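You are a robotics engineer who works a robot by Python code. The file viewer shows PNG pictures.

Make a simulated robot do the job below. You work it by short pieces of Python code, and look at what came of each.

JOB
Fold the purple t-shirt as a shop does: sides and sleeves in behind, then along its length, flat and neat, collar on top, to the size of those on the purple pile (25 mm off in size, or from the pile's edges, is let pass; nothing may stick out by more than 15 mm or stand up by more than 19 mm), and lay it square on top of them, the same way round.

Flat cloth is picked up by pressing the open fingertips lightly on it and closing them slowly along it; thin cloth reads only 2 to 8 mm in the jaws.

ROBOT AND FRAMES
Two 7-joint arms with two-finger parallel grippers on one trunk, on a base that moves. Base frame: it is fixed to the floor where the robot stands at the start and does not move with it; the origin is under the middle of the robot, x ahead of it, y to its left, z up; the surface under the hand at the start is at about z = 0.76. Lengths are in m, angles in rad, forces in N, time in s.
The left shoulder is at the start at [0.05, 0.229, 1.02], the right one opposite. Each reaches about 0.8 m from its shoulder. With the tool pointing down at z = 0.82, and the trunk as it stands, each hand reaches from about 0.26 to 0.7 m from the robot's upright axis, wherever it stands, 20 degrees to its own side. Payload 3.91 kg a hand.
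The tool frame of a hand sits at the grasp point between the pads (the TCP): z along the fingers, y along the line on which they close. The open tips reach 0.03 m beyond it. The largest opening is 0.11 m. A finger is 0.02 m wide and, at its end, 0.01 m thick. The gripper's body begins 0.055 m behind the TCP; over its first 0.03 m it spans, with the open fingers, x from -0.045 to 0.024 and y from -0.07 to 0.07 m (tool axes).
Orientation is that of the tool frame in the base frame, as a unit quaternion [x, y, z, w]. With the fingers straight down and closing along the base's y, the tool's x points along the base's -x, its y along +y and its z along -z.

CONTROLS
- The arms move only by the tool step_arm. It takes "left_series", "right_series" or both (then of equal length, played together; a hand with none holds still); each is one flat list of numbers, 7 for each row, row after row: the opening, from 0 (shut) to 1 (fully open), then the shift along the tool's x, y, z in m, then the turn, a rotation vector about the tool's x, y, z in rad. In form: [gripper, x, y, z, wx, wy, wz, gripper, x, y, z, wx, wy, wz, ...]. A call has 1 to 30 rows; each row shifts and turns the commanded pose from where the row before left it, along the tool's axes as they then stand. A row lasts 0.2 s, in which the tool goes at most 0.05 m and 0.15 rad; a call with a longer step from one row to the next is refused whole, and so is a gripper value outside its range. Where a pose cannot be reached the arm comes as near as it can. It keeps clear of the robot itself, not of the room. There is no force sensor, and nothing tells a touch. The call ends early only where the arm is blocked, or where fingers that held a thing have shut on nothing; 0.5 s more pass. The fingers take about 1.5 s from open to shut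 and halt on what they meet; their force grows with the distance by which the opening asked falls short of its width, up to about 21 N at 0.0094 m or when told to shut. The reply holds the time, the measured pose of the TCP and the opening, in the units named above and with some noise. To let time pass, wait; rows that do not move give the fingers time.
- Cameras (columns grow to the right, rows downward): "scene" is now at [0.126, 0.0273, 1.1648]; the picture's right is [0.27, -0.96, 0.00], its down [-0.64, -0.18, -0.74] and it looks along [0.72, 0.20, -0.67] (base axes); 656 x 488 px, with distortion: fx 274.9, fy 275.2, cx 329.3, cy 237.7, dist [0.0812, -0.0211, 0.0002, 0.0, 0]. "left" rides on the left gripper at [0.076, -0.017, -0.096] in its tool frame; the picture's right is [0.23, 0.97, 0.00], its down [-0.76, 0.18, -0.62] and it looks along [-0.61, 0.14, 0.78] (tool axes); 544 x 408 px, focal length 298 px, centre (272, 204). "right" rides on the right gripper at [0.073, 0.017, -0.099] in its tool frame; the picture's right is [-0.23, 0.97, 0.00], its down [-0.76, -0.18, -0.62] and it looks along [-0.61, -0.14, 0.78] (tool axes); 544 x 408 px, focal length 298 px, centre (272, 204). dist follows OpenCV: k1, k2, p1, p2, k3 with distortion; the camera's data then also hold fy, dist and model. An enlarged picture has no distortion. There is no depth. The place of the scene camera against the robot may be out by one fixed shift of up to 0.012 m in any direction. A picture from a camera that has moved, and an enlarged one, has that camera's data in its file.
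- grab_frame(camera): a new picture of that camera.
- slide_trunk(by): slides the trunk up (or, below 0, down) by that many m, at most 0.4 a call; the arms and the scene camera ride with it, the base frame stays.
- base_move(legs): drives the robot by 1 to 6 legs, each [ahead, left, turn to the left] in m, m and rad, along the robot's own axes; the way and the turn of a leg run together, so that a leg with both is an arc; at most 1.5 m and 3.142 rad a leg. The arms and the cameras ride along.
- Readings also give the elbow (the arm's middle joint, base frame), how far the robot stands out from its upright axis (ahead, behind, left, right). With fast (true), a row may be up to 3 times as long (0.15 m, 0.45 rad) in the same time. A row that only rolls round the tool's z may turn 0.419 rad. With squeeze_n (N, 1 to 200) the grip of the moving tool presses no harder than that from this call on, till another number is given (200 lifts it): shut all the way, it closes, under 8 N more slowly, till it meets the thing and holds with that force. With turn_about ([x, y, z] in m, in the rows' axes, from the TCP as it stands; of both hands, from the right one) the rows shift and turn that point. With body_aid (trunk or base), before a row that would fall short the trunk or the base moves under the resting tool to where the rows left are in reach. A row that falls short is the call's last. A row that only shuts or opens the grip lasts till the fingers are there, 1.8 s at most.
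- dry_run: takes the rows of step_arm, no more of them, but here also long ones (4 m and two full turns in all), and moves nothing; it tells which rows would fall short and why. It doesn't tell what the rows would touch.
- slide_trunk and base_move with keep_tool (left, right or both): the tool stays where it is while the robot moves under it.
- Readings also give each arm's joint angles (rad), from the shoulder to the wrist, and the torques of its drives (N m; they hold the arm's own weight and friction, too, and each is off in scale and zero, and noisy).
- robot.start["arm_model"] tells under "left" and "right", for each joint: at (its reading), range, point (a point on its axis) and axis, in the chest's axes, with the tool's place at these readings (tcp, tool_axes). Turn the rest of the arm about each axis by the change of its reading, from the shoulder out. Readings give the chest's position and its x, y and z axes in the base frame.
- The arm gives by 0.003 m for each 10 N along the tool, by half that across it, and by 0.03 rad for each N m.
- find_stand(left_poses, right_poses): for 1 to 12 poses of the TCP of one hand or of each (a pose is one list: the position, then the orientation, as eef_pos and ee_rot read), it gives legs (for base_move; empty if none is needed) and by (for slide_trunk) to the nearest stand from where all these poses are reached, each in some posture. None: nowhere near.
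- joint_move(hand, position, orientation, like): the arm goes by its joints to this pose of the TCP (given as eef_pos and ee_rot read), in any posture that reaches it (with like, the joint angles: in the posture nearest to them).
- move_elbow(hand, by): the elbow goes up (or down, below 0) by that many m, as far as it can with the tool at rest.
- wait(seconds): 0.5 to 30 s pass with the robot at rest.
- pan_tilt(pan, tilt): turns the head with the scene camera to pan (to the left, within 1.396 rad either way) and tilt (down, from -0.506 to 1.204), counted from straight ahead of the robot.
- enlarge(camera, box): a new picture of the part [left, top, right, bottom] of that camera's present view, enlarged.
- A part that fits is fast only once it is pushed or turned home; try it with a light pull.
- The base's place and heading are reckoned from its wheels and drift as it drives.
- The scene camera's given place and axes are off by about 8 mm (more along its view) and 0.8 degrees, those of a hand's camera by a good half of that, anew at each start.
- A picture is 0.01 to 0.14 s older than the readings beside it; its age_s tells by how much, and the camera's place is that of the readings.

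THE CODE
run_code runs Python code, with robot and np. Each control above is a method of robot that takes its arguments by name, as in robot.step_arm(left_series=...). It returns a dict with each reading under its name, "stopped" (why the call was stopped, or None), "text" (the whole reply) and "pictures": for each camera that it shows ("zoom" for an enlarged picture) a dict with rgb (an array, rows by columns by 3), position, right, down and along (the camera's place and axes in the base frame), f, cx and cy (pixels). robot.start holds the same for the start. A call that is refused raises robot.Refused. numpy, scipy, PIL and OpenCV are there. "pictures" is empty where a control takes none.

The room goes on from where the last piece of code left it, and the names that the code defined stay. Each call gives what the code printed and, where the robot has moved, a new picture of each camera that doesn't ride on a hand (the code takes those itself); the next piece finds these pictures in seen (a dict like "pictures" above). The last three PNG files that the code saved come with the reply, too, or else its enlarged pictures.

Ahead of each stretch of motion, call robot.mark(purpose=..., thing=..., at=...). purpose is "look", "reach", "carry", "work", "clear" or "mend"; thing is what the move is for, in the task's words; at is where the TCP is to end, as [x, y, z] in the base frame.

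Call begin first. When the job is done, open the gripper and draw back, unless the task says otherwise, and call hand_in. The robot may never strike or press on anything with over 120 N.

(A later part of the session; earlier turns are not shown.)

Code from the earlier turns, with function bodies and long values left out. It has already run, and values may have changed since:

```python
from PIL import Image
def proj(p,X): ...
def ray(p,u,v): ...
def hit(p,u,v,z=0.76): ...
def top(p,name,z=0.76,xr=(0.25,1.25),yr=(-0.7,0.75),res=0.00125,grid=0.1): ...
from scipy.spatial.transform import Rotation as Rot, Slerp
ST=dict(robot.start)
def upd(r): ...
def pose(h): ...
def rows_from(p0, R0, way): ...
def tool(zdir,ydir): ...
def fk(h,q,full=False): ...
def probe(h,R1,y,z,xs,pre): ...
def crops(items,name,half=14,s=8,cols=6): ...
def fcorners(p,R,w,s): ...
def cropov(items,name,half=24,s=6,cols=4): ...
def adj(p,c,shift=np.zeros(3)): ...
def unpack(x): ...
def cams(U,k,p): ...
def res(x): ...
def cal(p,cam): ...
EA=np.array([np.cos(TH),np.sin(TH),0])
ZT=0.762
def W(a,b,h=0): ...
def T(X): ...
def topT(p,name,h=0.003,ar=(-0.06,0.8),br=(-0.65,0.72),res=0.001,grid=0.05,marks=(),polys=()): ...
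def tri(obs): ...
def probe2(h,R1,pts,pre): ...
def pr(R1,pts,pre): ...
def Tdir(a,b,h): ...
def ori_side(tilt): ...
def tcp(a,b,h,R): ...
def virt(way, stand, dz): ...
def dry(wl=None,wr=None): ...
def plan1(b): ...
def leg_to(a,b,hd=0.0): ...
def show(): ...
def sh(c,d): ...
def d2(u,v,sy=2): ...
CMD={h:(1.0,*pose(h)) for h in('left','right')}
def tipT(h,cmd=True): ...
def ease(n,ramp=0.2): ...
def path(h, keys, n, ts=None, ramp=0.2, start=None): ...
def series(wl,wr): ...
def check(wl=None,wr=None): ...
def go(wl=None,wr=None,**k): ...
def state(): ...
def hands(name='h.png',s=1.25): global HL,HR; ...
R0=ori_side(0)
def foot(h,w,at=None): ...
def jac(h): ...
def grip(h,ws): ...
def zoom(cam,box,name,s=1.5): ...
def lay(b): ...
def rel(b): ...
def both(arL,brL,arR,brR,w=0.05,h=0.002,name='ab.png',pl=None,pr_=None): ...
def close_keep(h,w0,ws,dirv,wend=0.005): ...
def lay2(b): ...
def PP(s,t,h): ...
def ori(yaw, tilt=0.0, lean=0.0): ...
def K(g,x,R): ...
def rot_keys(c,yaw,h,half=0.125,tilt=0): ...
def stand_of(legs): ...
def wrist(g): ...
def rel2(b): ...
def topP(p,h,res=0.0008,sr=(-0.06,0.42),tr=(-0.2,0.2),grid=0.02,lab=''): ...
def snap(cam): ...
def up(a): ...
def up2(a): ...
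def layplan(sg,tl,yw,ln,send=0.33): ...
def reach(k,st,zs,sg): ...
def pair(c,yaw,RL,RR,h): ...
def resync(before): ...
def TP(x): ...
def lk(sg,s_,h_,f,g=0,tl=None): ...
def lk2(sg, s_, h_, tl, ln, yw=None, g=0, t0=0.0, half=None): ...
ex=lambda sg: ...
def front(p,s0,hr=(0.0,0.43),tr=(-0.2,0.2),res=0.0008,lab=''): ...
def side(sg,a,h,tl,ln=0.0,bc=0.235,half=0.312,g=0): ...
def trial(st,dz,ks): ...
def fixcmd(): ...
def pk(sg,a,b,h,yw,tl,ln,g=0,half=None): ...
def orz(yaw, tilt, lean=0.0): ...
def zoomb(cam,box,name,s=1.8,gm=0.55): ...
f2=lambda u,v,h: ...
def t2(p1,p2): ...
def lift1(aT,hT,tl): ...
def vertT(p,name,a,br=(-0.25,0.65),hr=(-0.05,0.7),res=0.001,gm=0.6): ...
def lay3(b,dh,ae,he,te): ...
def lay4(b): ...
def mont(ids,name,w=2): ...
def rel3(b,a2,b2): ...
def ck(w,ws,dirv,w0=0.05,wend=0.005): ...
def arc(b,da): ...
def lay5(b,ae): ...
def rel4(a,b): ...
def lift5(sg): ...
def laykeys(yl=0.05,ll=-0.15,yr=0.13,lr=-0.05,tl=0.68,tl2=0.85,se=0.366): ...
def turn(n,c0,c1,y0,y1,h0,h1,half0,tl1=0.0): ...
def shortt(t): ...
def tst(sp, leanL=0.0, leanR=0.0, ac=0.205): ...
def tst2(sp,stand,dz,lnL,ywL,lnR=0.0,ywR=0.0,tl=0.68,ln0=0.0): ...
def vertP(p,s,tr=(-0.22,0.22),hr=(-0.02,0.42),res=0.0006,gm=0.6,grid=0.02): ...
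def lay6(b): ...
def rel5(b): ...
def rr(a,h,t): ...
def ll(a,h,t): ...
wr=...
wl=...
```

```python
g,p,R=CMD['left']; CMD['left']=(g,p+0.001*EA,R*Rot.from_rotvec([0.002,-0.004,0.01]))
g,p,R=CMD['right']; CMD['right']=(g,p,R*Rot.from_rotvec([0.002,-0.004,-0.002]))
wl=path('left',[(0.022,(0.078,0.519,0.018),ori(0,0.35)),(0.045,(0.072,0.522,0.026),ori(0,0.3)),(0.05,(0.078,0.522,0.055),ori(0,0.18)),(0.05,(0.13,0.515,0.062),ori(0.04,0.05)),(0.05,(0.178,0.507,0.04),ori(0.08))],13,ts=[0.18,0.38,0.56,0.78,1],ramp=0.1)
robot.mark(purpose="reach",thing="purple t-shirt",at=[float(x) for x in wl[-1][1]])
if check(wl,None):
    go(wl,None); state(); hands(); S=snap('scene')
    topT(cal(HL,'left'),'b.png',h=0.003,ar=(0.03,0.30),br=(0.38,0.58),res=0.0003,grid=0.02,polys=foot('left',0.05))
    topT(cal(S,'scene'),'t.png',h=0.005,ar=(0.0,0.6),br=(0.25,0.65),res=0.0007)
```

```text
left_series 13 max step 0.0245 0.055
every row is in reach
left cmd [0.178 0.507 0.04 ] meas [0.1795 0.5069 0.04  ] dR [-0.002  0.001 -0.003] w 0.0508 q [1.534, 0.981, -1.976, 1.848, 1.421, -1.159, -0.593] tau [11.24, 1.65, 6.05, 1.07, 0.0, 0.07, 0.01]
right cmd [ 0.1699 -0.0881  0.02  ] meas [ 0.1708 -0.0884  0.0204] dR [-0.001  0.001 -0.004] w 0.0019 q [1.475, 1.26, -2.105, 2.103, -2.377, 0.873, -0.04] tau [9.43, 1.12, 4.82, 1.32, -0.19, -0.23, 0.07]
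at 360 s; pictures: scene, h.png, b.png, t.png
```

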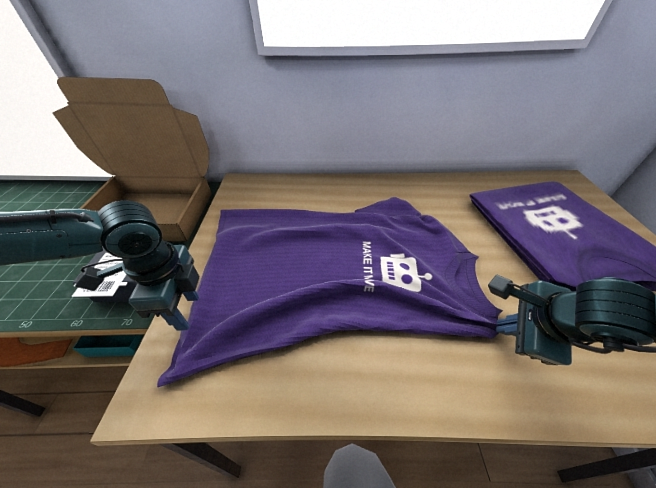

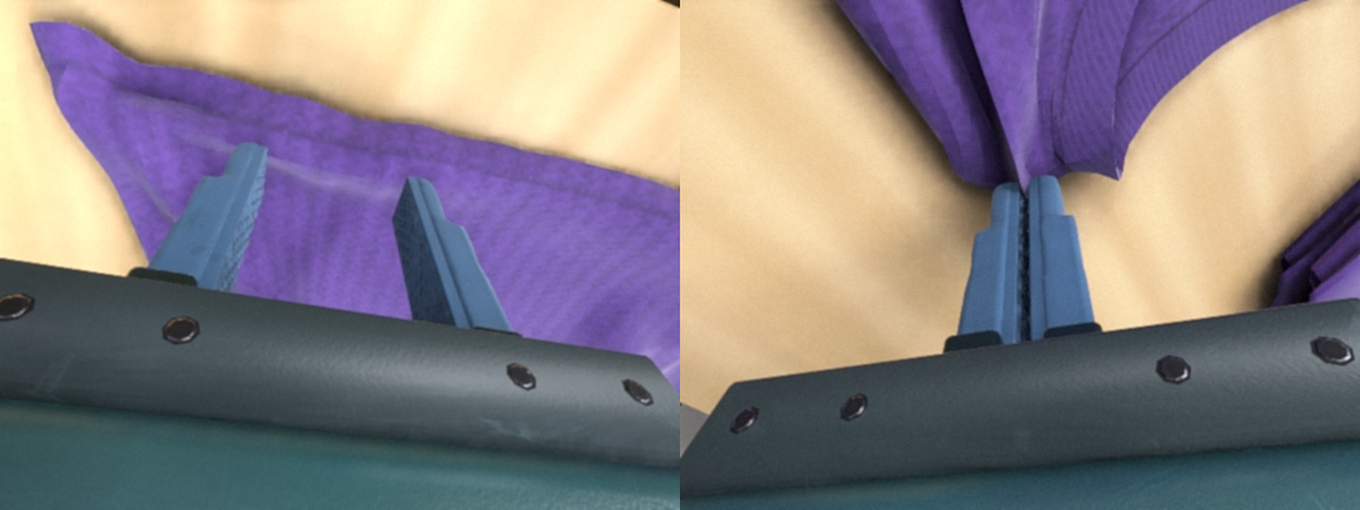

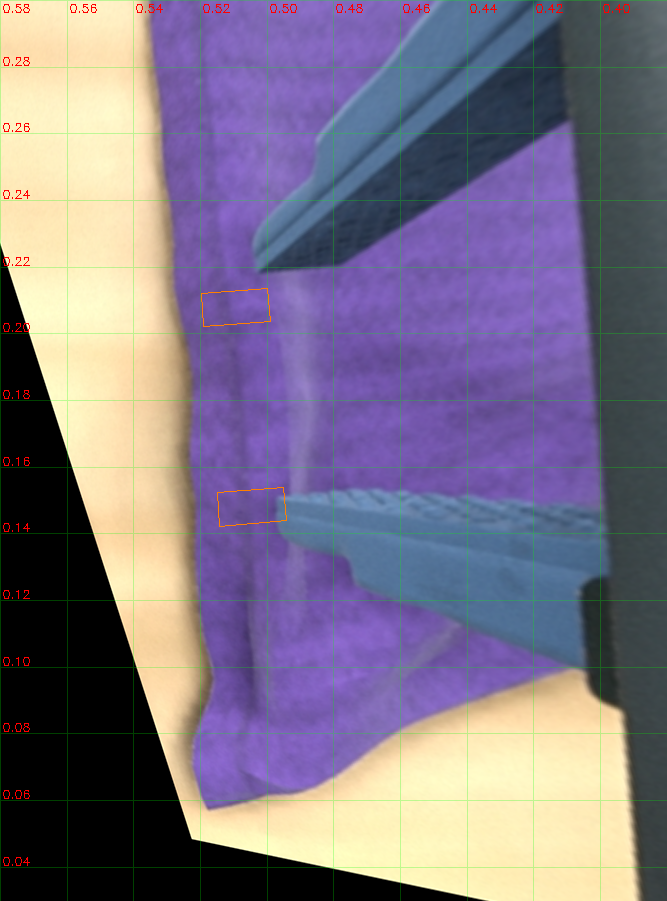

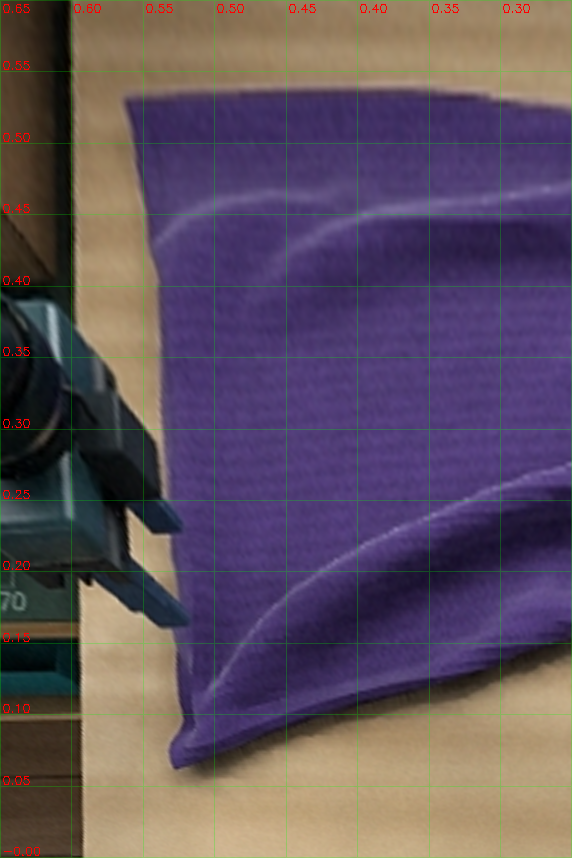

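```python
RL=ori(0.05)
wl=path('left',[(0.05,(0.164,0.503,0.0),RL)],4)
wl+=[(w/0.11,wl[-1][1],wl[-1][2]) for w in [0.05,0.045,0.040,0.035,0.030,0.025,0.020,0.015,0.010,0.0,0.0]]
if check(wl,None): go(wl,None)
state(); hands()
```

```text
left_series 15 max step 0.012 0.008
every row is in reach
left cmd [0.164 0.503 0.   ] meas [0.1668 0.5036 0.003 ] dR [-0.006  0.002 -0.003] w 0.0043 q [1.473, 0.958, -2.028, 1.838, 1.346, -1.068, -0.572] tau [8.07, 1.45, 3.59, 0.65, 0.2, -0.14, -0.03]
right cmd [ 0.1699 -0.0881  0.02  ] meas [ 0.1705 -0.0886  0.0205] dR [-0.001  0.001 -0.004] w 0.0019 q [1.473, 1.258, -2.105, 2.101, -2.379, 0.873, -0.038] tau [9.15, 1.11, 4.52, 1.71, -0.22, -0.2, 0.01]
at 365 s; pictures: scene, h.png
```

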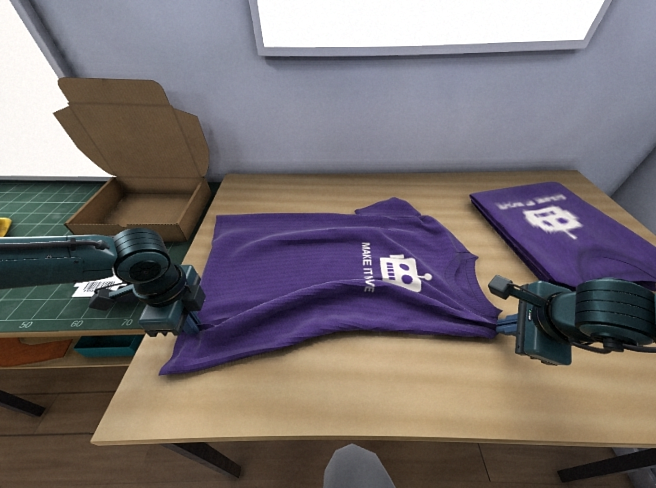

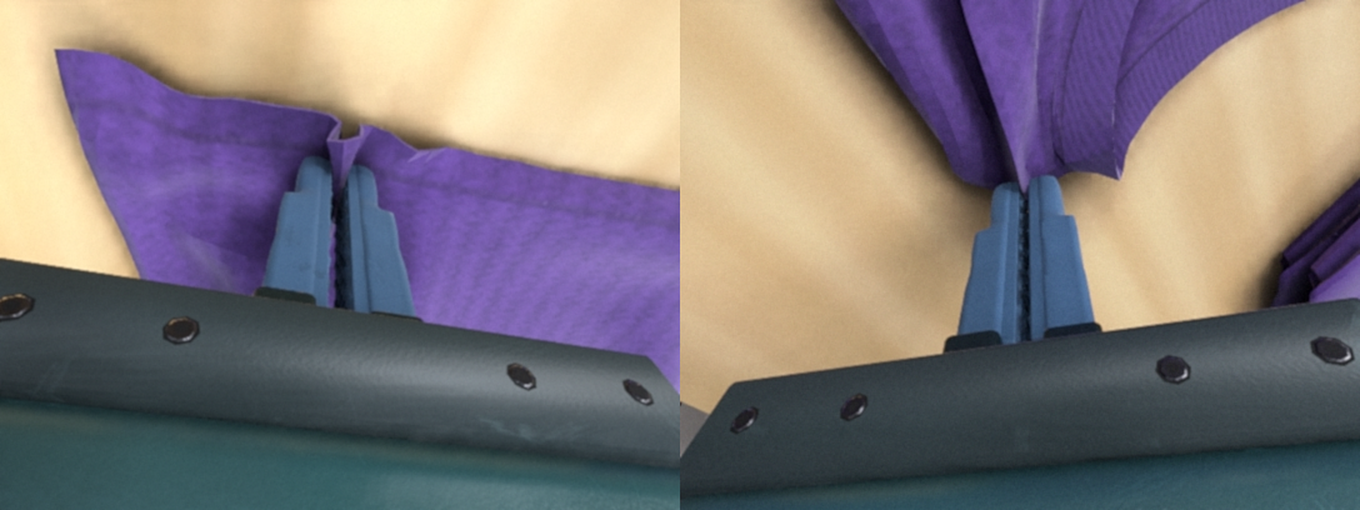

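```python
BL,BR=0.524,-0.10
wl=path('left',[(0,(0.27,0.512,0.17),orz(0.02,0.45)),(0,(0.40,BL-0.002,0.39),orz(0,0.9)),(0,(0.515,BL,0.545),orz(0,1.2))],20,ts=[0.33,0.7,1])
wr=path('right',[(0,(0.27,-0.095,0.18),orz(-0.33,0.6)),(0,(0.40,BR,0.395),orz(-0.33,0.93)),(0,(0.515,BR,0.55),orz(-0.33,1.2))],20,ts=[0.33,0.7,1])
robot.mark(purpose="work",thing="purple t-shirt",at=[float(x) for x in wl[-1][1]])
if check(wl,wr):
    go(wl,wr); state(); S=snap('scene'); vertT(cal(S,'scene'),'v.png',0.525); hands()
```

```text
left_series 20 max step 0.0394 0.08
right_series 20 max step 0.0393 0.052
every row is in reach
left cmd [0.515 0.524 0.545] meas [0.515  0.5235 0.5464] dR [-0.002  0.005  0.003] w 0.0037 q [2.023, 0.592, -1.625, 0.986, 1.248, -0.845, -1.044] tau [16.28, -0.25, 5.83, -0.83, -0.5, 0.82, 0.0]
right cmd [ 0.515 -0.1    0.55 ] meas [ 0.5153 -0.0973  0.5506] dR [-0.     0.001 -0.004] w 0.0019 q [2.026, 0.653, -1.607, 0.955, -1.834, 0.84, -0.822] tau [17.45, -2.15, 5.34, -1.44, -0.31, -1.03, -0.02]
at 371 s; pictures: scene, v.png, h.png
```

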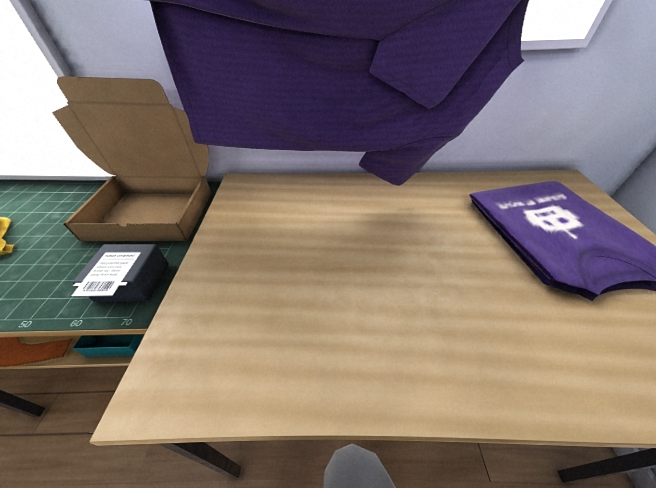

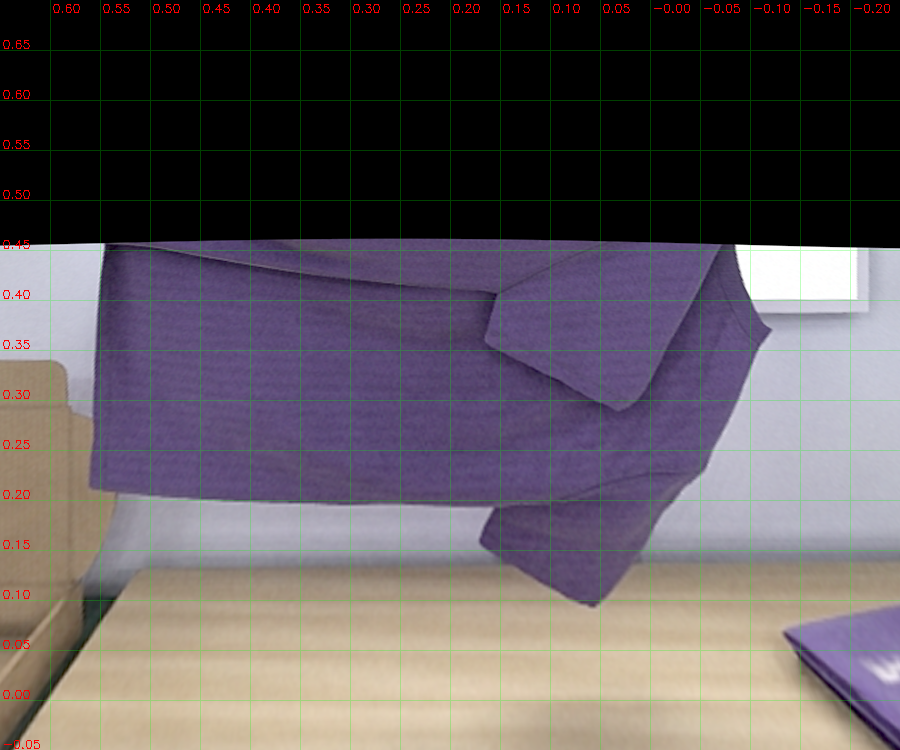

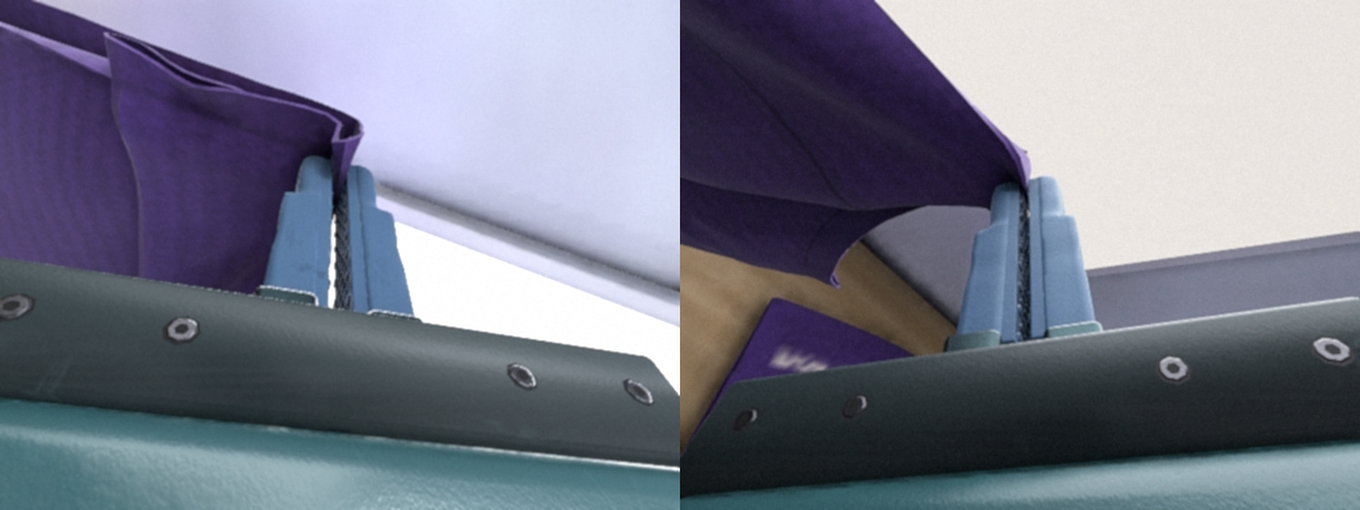

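```python
BL,BR=0.526,-0.103
def lay7(b,yw,dh): return [(0,(0.513,b,0.485+dh),orz(yw,1.15)),(0,(0.48,b,0.41+dh),orz(yw,1.05)),(0,(0.385,b,0.30+dh),orz(yw,0.87)),(0,(0.295,b,0.21+dh),orz(yw,0.7)),(0,(0.17,b,0.10+dh),orz(yw,0.53)),(0,(0.078-dh,b,0.016),orz(yw,0.43))]
wl=path('left',lay7(BL,0,0.0),30); wr=path('right',lay7(BR,-0.33,0.006),30)
robot.mark(purpose="work",thing="purple t-shirt",at=[float(x) for x in wr[-1][1]])
if check(wl,wr):
    go(wl,wr)
    state(); S=snap('scene'); Image.fromarray(S['rgb']).resize((1312,976),Image.LANCZOS).save('s.png')
    topT(cal(S,'scene'),'t.png',h=0.005,ar=(-0.02,0.75),br=(-0.25,0.65),res=0.001); hands()
```

```text
left_series 30 max step 0.0274 0.036
right_series 30 max step 0.0279 0.036
every row is in reach
left cmd [0.078 0.526 0.016] meas [0.0791 0.5264 0.0164] dR [-0.003  0.    -0.002] w 0.0037 q [1.276, 1.382, -2.096, 2.377, 0.394, -0.974, -0.134] tau [5.23, 3.64, 3.98, 3.08, -0.08, -0.03, -0.08]
right cmd [ 0.072 -0.103  0.016] meas [ 0.0719 -0.1038  0.0168] dR [-0.001  0.001 -0.006] w 0.0019 q [1.285, 1.546, -2.112, 2.36, -2.719, 0.853, 0.058] tau [4.67, 2.45, 3.51, 2.26, -0.34, -0.19, 0.1]
at 378 s; pictures: scene, s.png, t.png, h.png
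```

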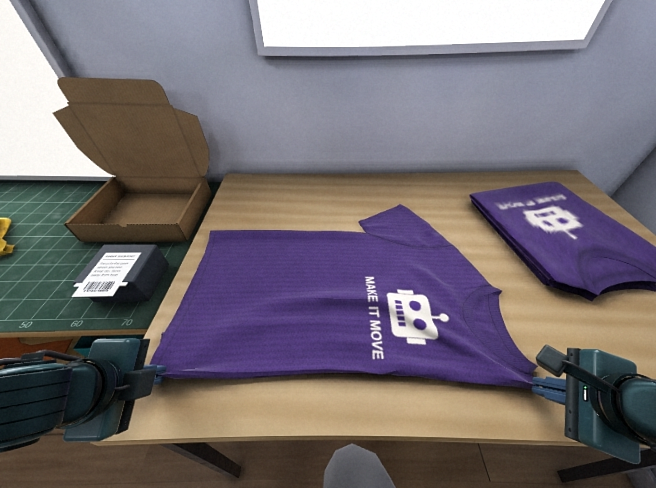

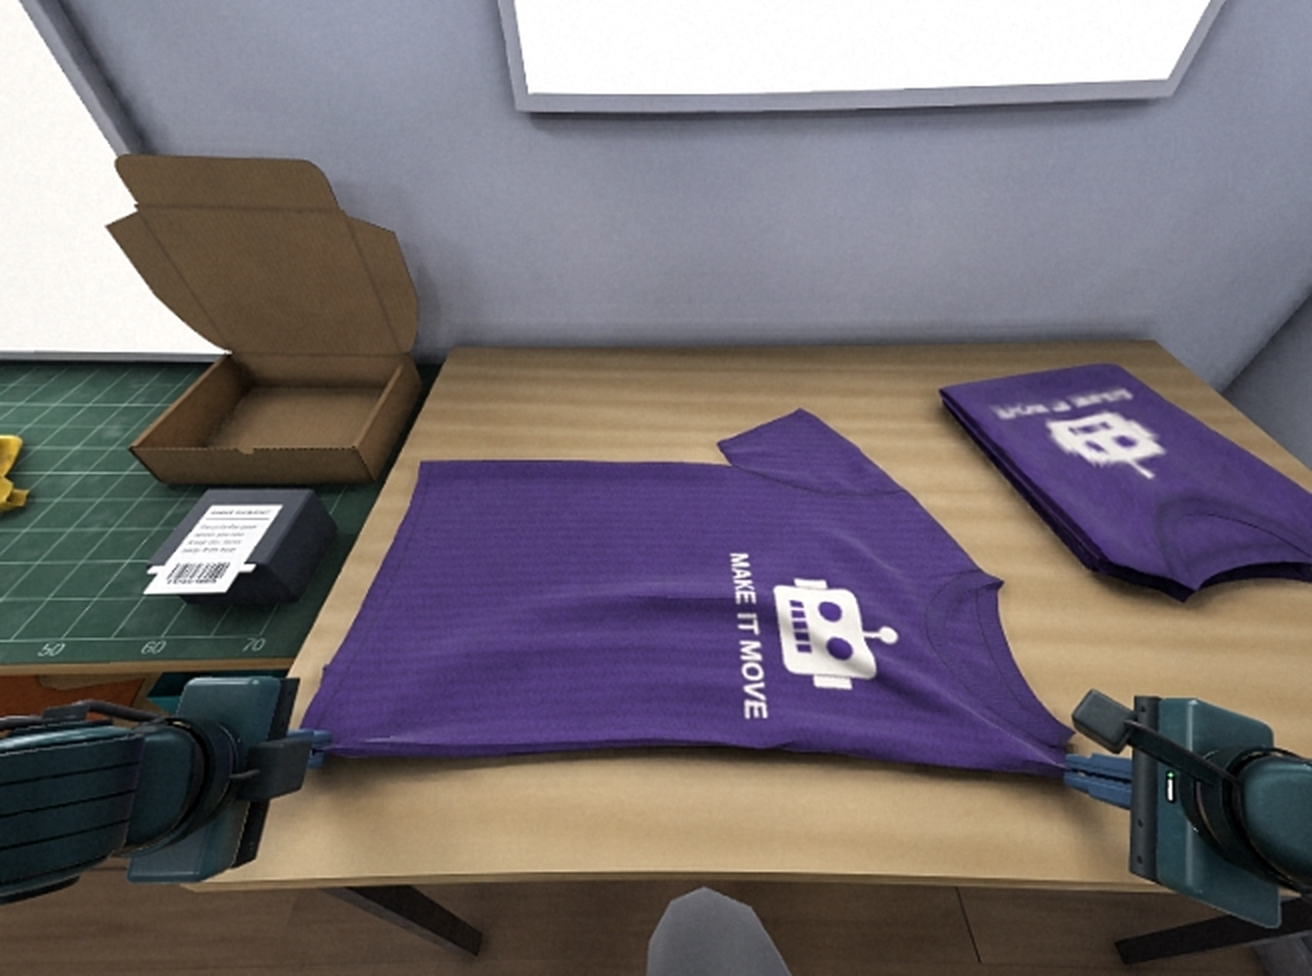

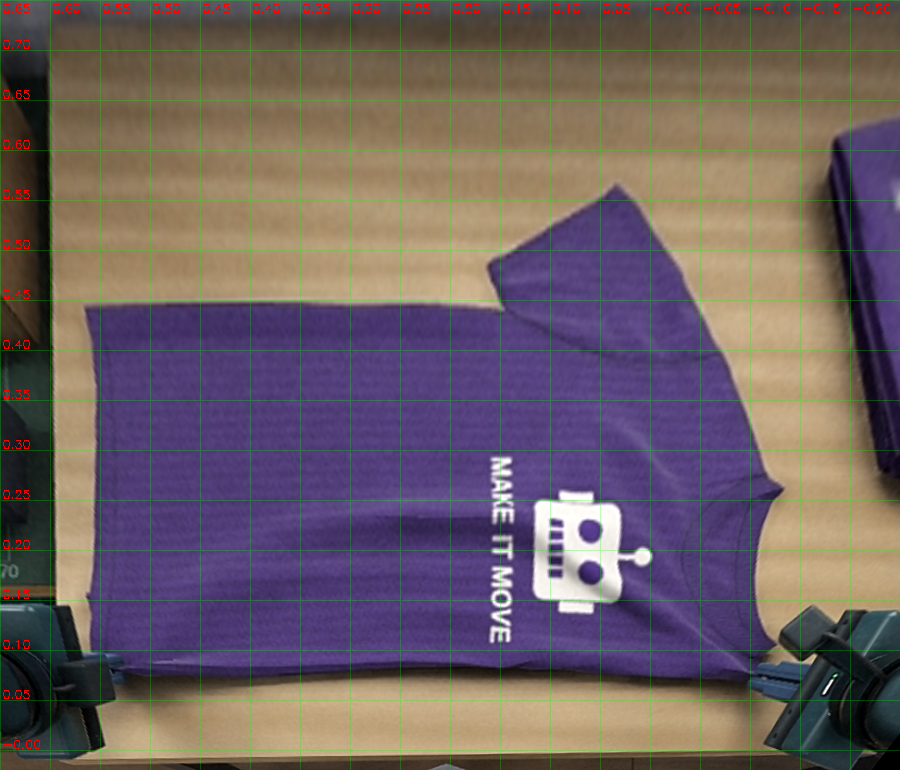

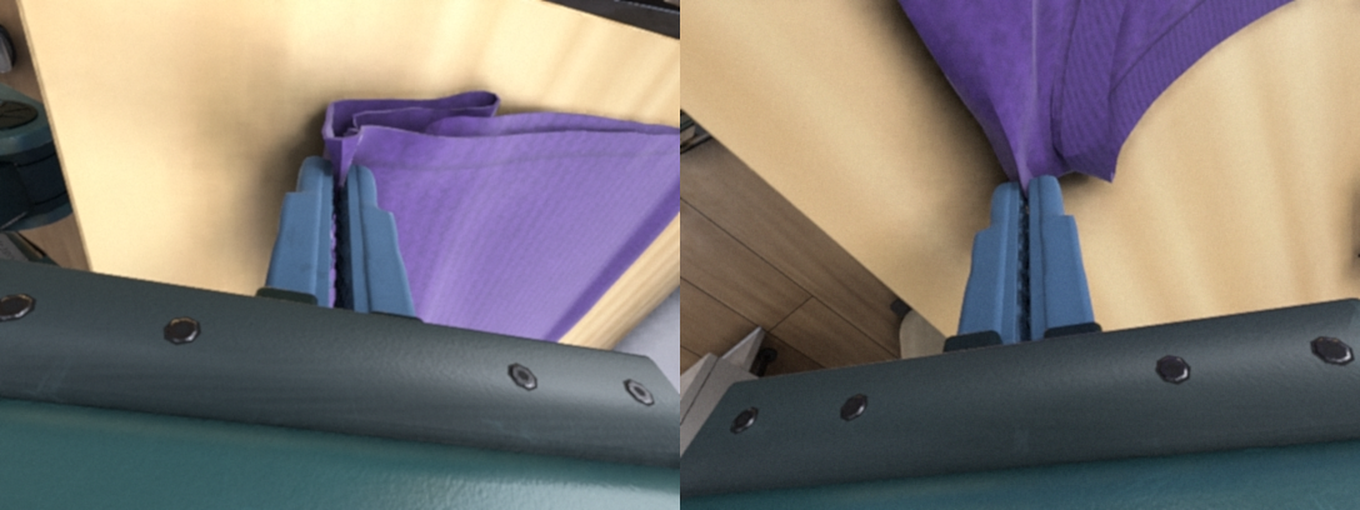

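```python
def rel6(a,b,yw,a2,b2): return [(0.022,(a-0.002,b,0.017),orz(yw,0.42)),(0.045,(a-0.008,b,0.024),orz(yw,0.35)),(0.052,(a-0.011,b,0.052),orz(yw*0.9,0.19)),(0.052,(0.19,(b+b2)/2,0.075),orz(yw*0.4,0.04)),(0.05,(a2,b2,0.036),R0)]
wl=path('left',rel6(0.078,BL,0,0.333,0.533),16,ts=[0.16,0.33,0.48,0.74,1],ramp=0.1); wr=path('right',rel6(0.072,BR,-0.33,0.314,-0.08),16,ts=[0.16,0.33,0.48,0.74,1],ramp=0.1)
robot.mark(purpose="reach",thing="purple t-shirt",at=[float(x) for x in wr[-1][1]])
if check(wl,wr):
    go(wl,wr)
    state(); S=snap('scene'); topT(cal(S,'scene'),'t.png',h=0.005,ar=(0.0,0.6),br=(-0.2,0.62),res=0.0007); hands()
    both((0.22,0.48),(0.43,0.61),(0.2,0.46),(-0.17,0.03),h=0.003)
```

```text
left_series 16 max step 0.0432 0.071
right_series 16 max step 0.0449 0.073
every row is in reach
left cmd [0.333 0.533 0.036] meas [0.3342 0.5345 0.0364] dR [-0.001 -0.002 -0.003] w 0.0496 q [1.45, 0.618, -1.857, 1.026, 1.672, -1.213, -1.173] tau [15.38, 1.66, 5.38, -0.19, 0.0, 0.07, 0.0]
right cmd [ 0.314 -0.08   0.036] meas [ 0.3143 -0.0788  0.0369] dR [ 0.003  0.    -0.005] w 0.0502 q [1.452, 0.719, -1.848, 1.175, -1.513, 1.211, -1.108] tau [16.27, 1.41, 4.93, -0.28, -0.03, -0.19, 0.08]
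at 382 s; pictures: scene, t.png, h.png, ab.png
```

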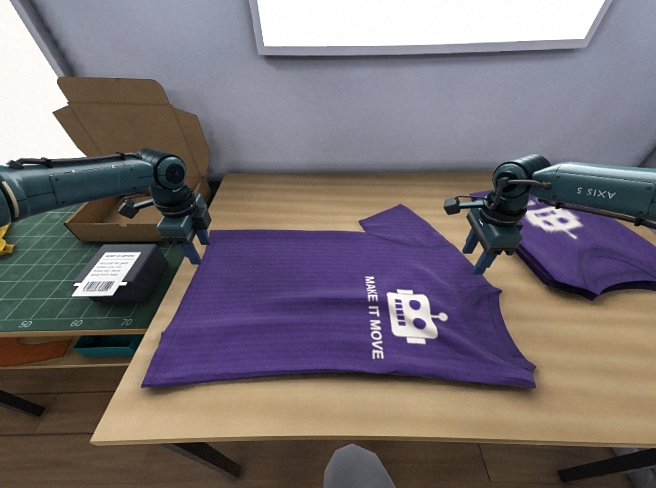

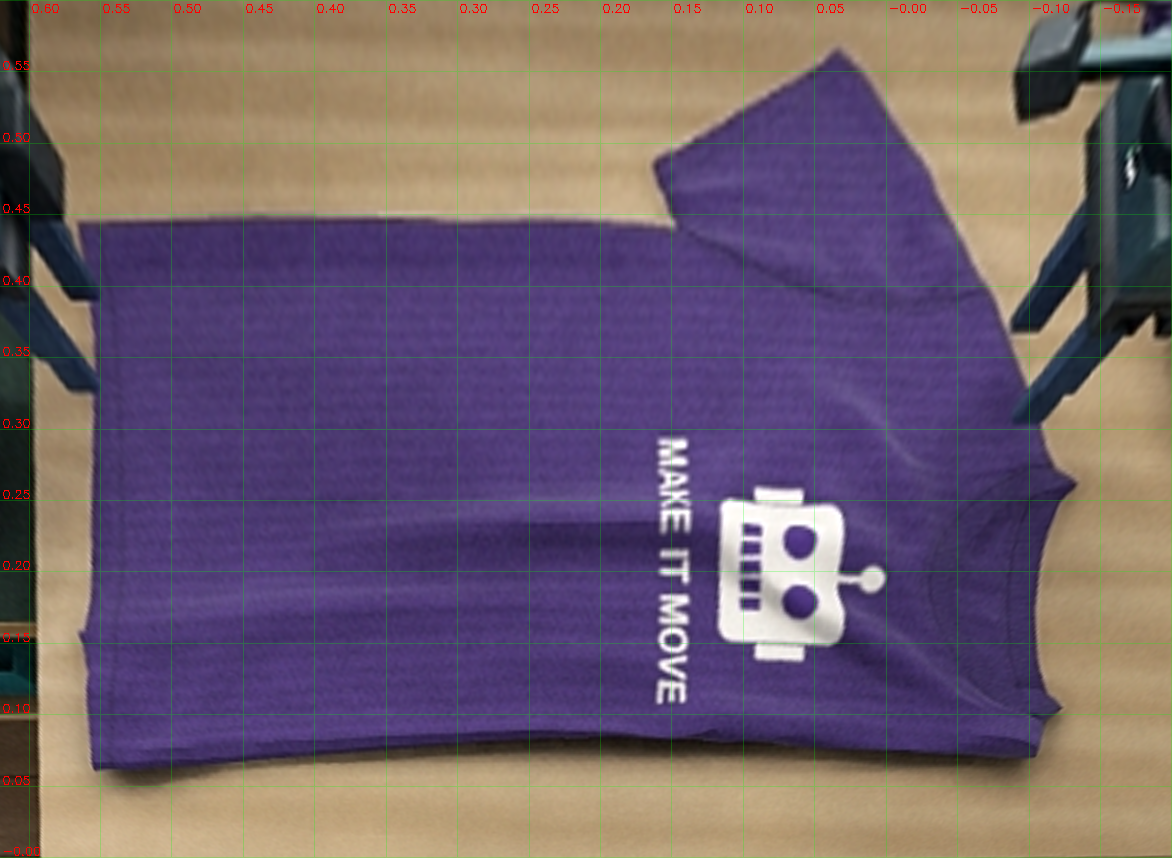

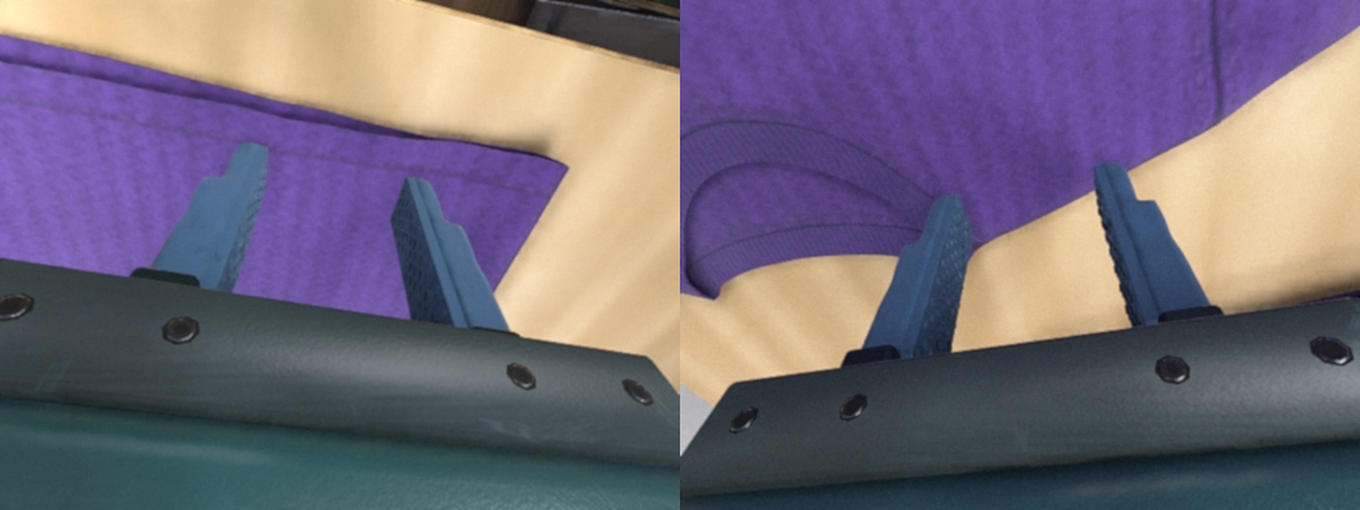

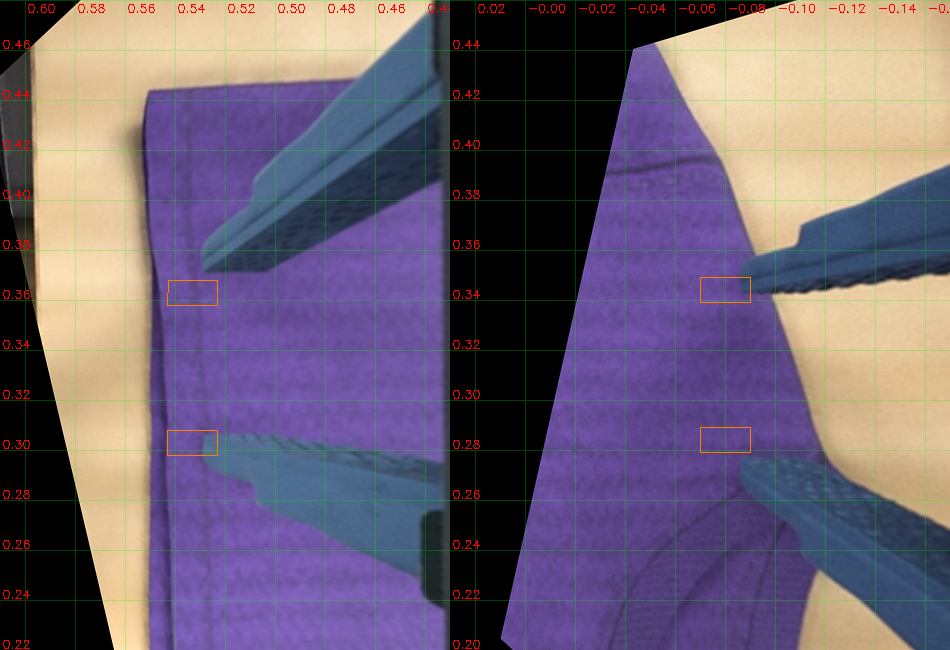

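```python
PLf=(0.327,0.5255); PRf=(0.316,-0.082)
wl=path('left',[(0.05,(*PLf,0.0),R0)],4); wr=path('right',[(0.05,(*PRf,0.0),R0)],4)
ws=[0.05,0.045,0.040,0.035,0.030,0.025,0.020,0.015,0.010,0.0,0.0]
wl=ck(wl,ws,-EA); wr=ck(wr,ws,-EA)
robot.mark(purpose="reach",thing="purple t-shirt",at=[float(x) for x in wr[-1][1]])
if check(wl,wr): go(wl,wr)
state()
if min(ST['left_gripper_width'],ST['right_gripper_width'])>0.0028:
    def arc2(b,da,ht): return [(0,(0.293+da,b,0.062),R0),(0,(0.262+da*0.7,b,0.13),R0),(0,(0.187+da*0.4,b,ht-0.042),ori(0,-0.05)),(0,(0.115,b,ht-0.011),ori(0,-0.12)),(0,(0.064,b,ht),ori(0,-0.18))]
    wl=path('left',arc2(0.527,0.005,0.254),16); wr=path('right',arc2(-0.0835,-0.005,0.246),16)
    robot.mark(purpose="work",thing="purple t-shirt",at=[float(x) for x in wr[-1][1]])
    if check(wl,wr):
        go(wl,wr); state(); hands(); S=snap('scene'); Image.fromarray(S['rgb']).resize((1312,976),Image.LANCZOS).save('s.png')
```

```text
left_series 15 max step 0.0105 0.0
right_series 15 max step 0.0102 0.0
every row is in reach
left cmd [0.3045 0.5255 0.    ] meas [0.3074 0.5268 0.0032] dR [-0.006 -0.    -0.006] w 0.0037 q [1.412, 0.661, -1.902, 1.148, 1.63, -1.124, -1.077] tau [11.65, 1.71, 3.72, 0.28, 0.32, -0.35, -0.03]
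right cmd [ 0.2935 -0.082   0.    ] meas [ 0.295  -0.0809  0.003 ] dR [-0.007  0.004 -0.003] w 0.004 q [1.393, 0.756, -1.864, 1.236, -1.559, 1.129, -1.07] tau [12.19, 1.62, 3.59, -0.38, 0.09, 0.32, -0.05]
left_series 16 max step 0.03 0.028
right_series 16 max step 0.0291 0.027
every row is in reach
left cmd [0.064 0.527 0.254] meas [0.0655 0.527  0.2537] dR [-0.004  0.004 -0.007] w 0.0034 q [1.988, 1.274, -1.768, 2.197, 1.925, -1.773, -0.63] tau [7.66, -2.45, 5.8, -1.23, 0.27, -0.33, -0.02]
right cmd [ 0.064  -0.0835  0.246 ] meas [ 0.0639 -0.0839  0.2466] dR [ 0.     0.001 -0.001] w 0.004 q [1.897, 1.356, -1.686, 2.203, -1.253, 1.808, -0.684] tau [8.72, -2.87, 4.99, -1.14, 0.23, 0.23, -0.04]
at 390 s; pictures: scene, h.png, s.png
```

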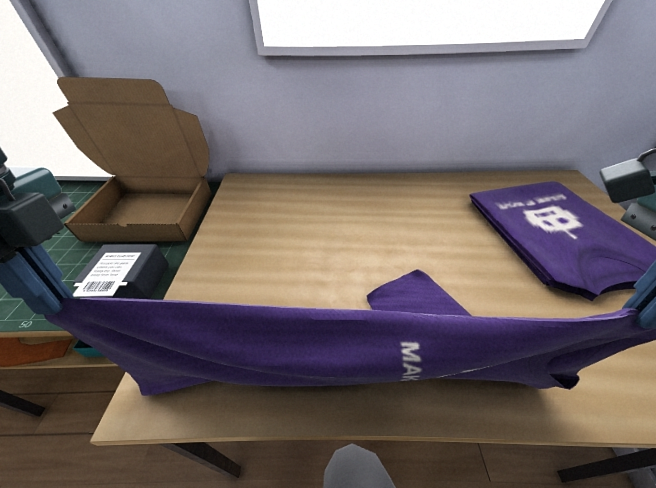

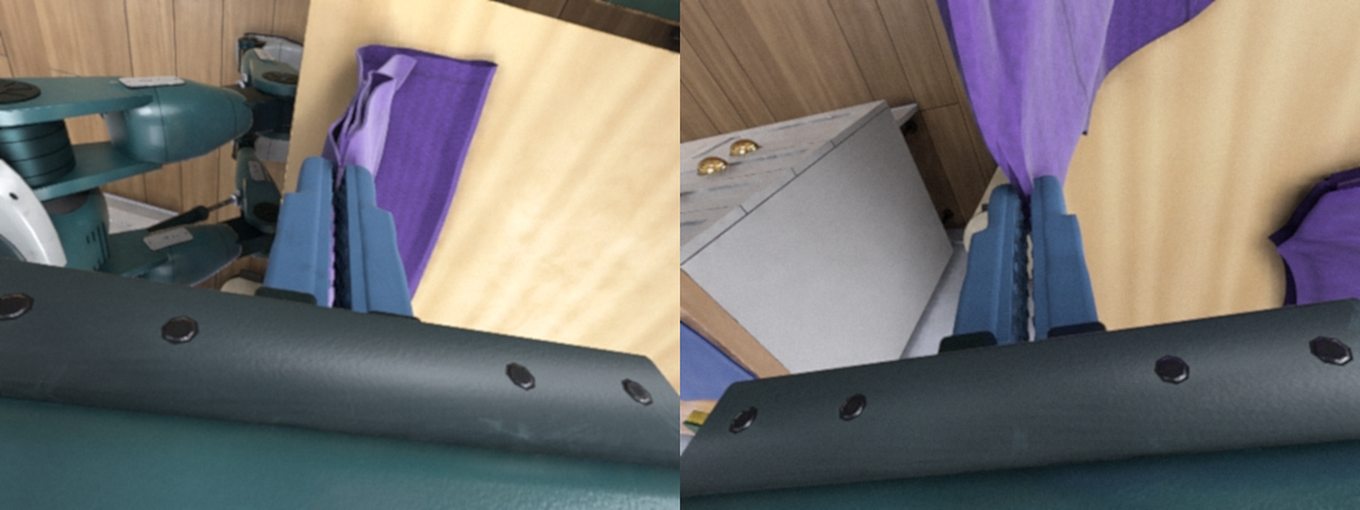

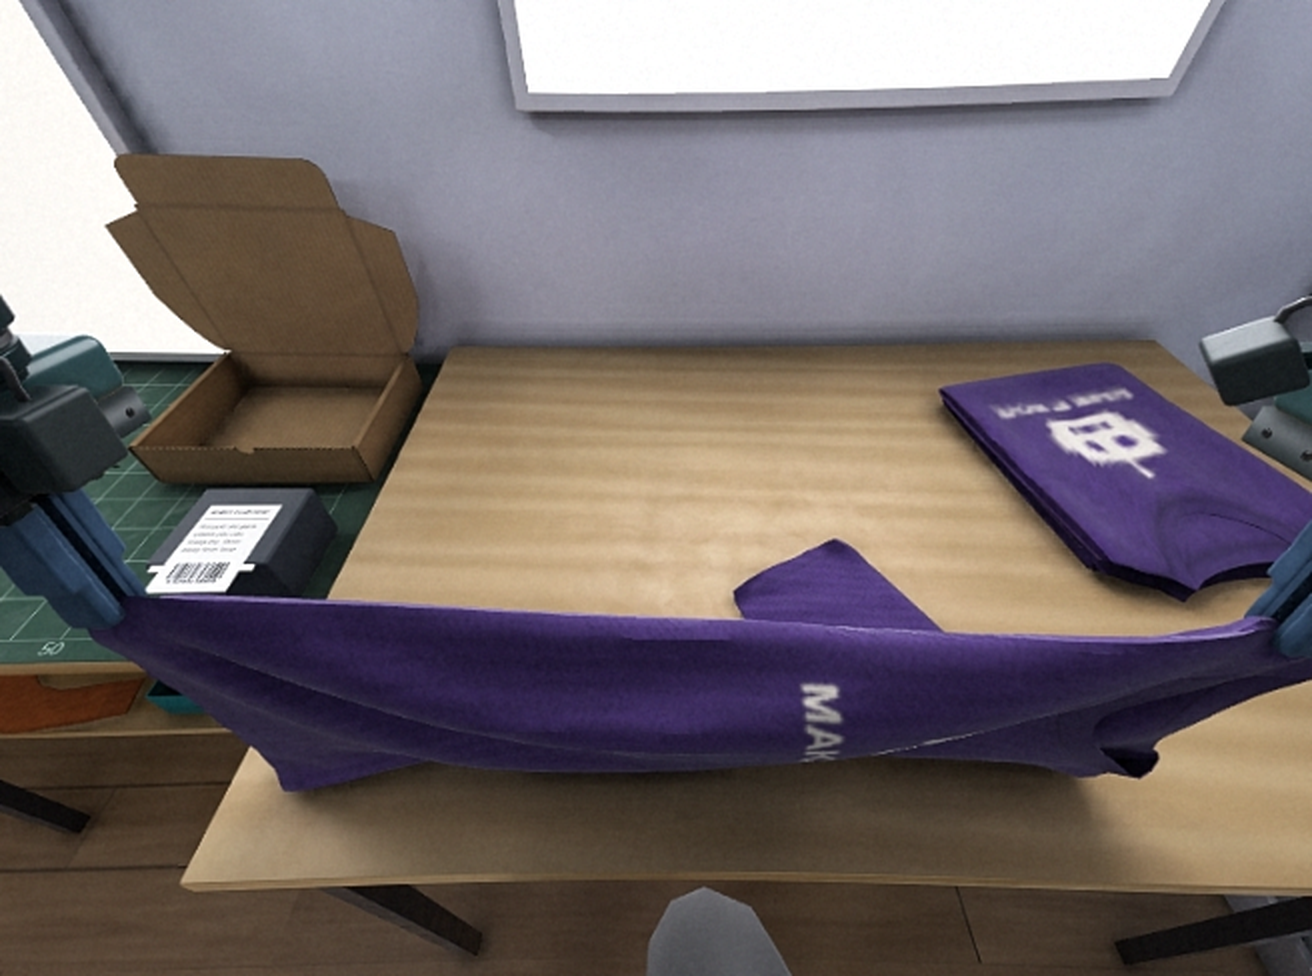

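```python
cS=cal(S,'scene')
for p in [(835,539),(734,595),(944,630),(281,790),(1078,777)]: print(p,T(hit(cS,p[0]/2,p[1]/2,ZT+0.004)).round(3))
cL=cal(HL,'left')
for p in [(496,63),(358,47),(415,300)]: print('L',p,T(hit(cL,p[0]/1.25,p[1]/1.25,ZT+0.004)).round(3))
```

```text
(835, 539) [0.315 0.033 0.004]
(734, 595) [0.236 0.159 0.004]
(944, 630) [ 0.2   -0.05   0.004]
(281, 790) [0.05  0.549 0.004]
(1078, 777) [ 0.069 -0.11   0.004]
L (496, 63) [0.161 0.555 0.004]
L (358, 47) [0.04  0.536 0.004]
L (415, 300) [0.194 0.268 0.004]
at 390 s; pictures: none, as the robot has not moved
```

```python
def lay8(b,ae,dh): return [(0,(0.105,b,0.236+dh),ori(0,-0.1)),(0,(0.157,b,0.185+dh),ori(0,-0.06)),(0,(0.23,b,0.112+dh*0.5),ori(0,-0.1)),(0,(ae,b,0.018),ori(0,-0.2))]
wl=path('left',lay8(0.527,0.308,0.003),16); wr=path('right',lay8(-0.0835,0.310,0.0),16)
robot.mark(purpose="work",thing="purple t-shirt",at=[float(x) for x in wr[-1][1]])
if check(wl,wr):
    go(wl,wr); state(); hands(); S=snap('scene'); Image.fromarray(S['rgb']).resize((1312,976),Image.LANCZOS).save('s.png')
    topT(cal(S,'scene'),'t.png',h=0.01,ar=(-0.02,0.45),br=(-0.2,0.6),res=0.0007)
```

```text
left_series 16 max step 0.0264 0.039
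right_series 16 max step 0.0265 0.04
every row is in reach
left cmd [0.308 0.527 0.018] meas [0.3092 0.5286 0.0189] dR [-0.004  0.003 -0.008] w 0.0034 q [1.395, 0.511, -1.855, 0.841, 1.763, -1.379, -1.262] tau [16.7, 2.15, 4.26, -0.46, 0.02, -0.11, 0.02]
right cmd [ 0.31   -0.0835  0.018 ] meas [ 0.3102 -0.0823  0.0185] dR [ 0.003 -0.    -0.001] w 0.004 q [1.384, 0.55, -1.838, 0.831, -1.382, 1.389, -1.302] tau [17.1, 1.87, 3.9, -0.7, 0.0, 0.07, 0.07]
at 394 s; pictures: scene, h.png, s.png, t.png
```

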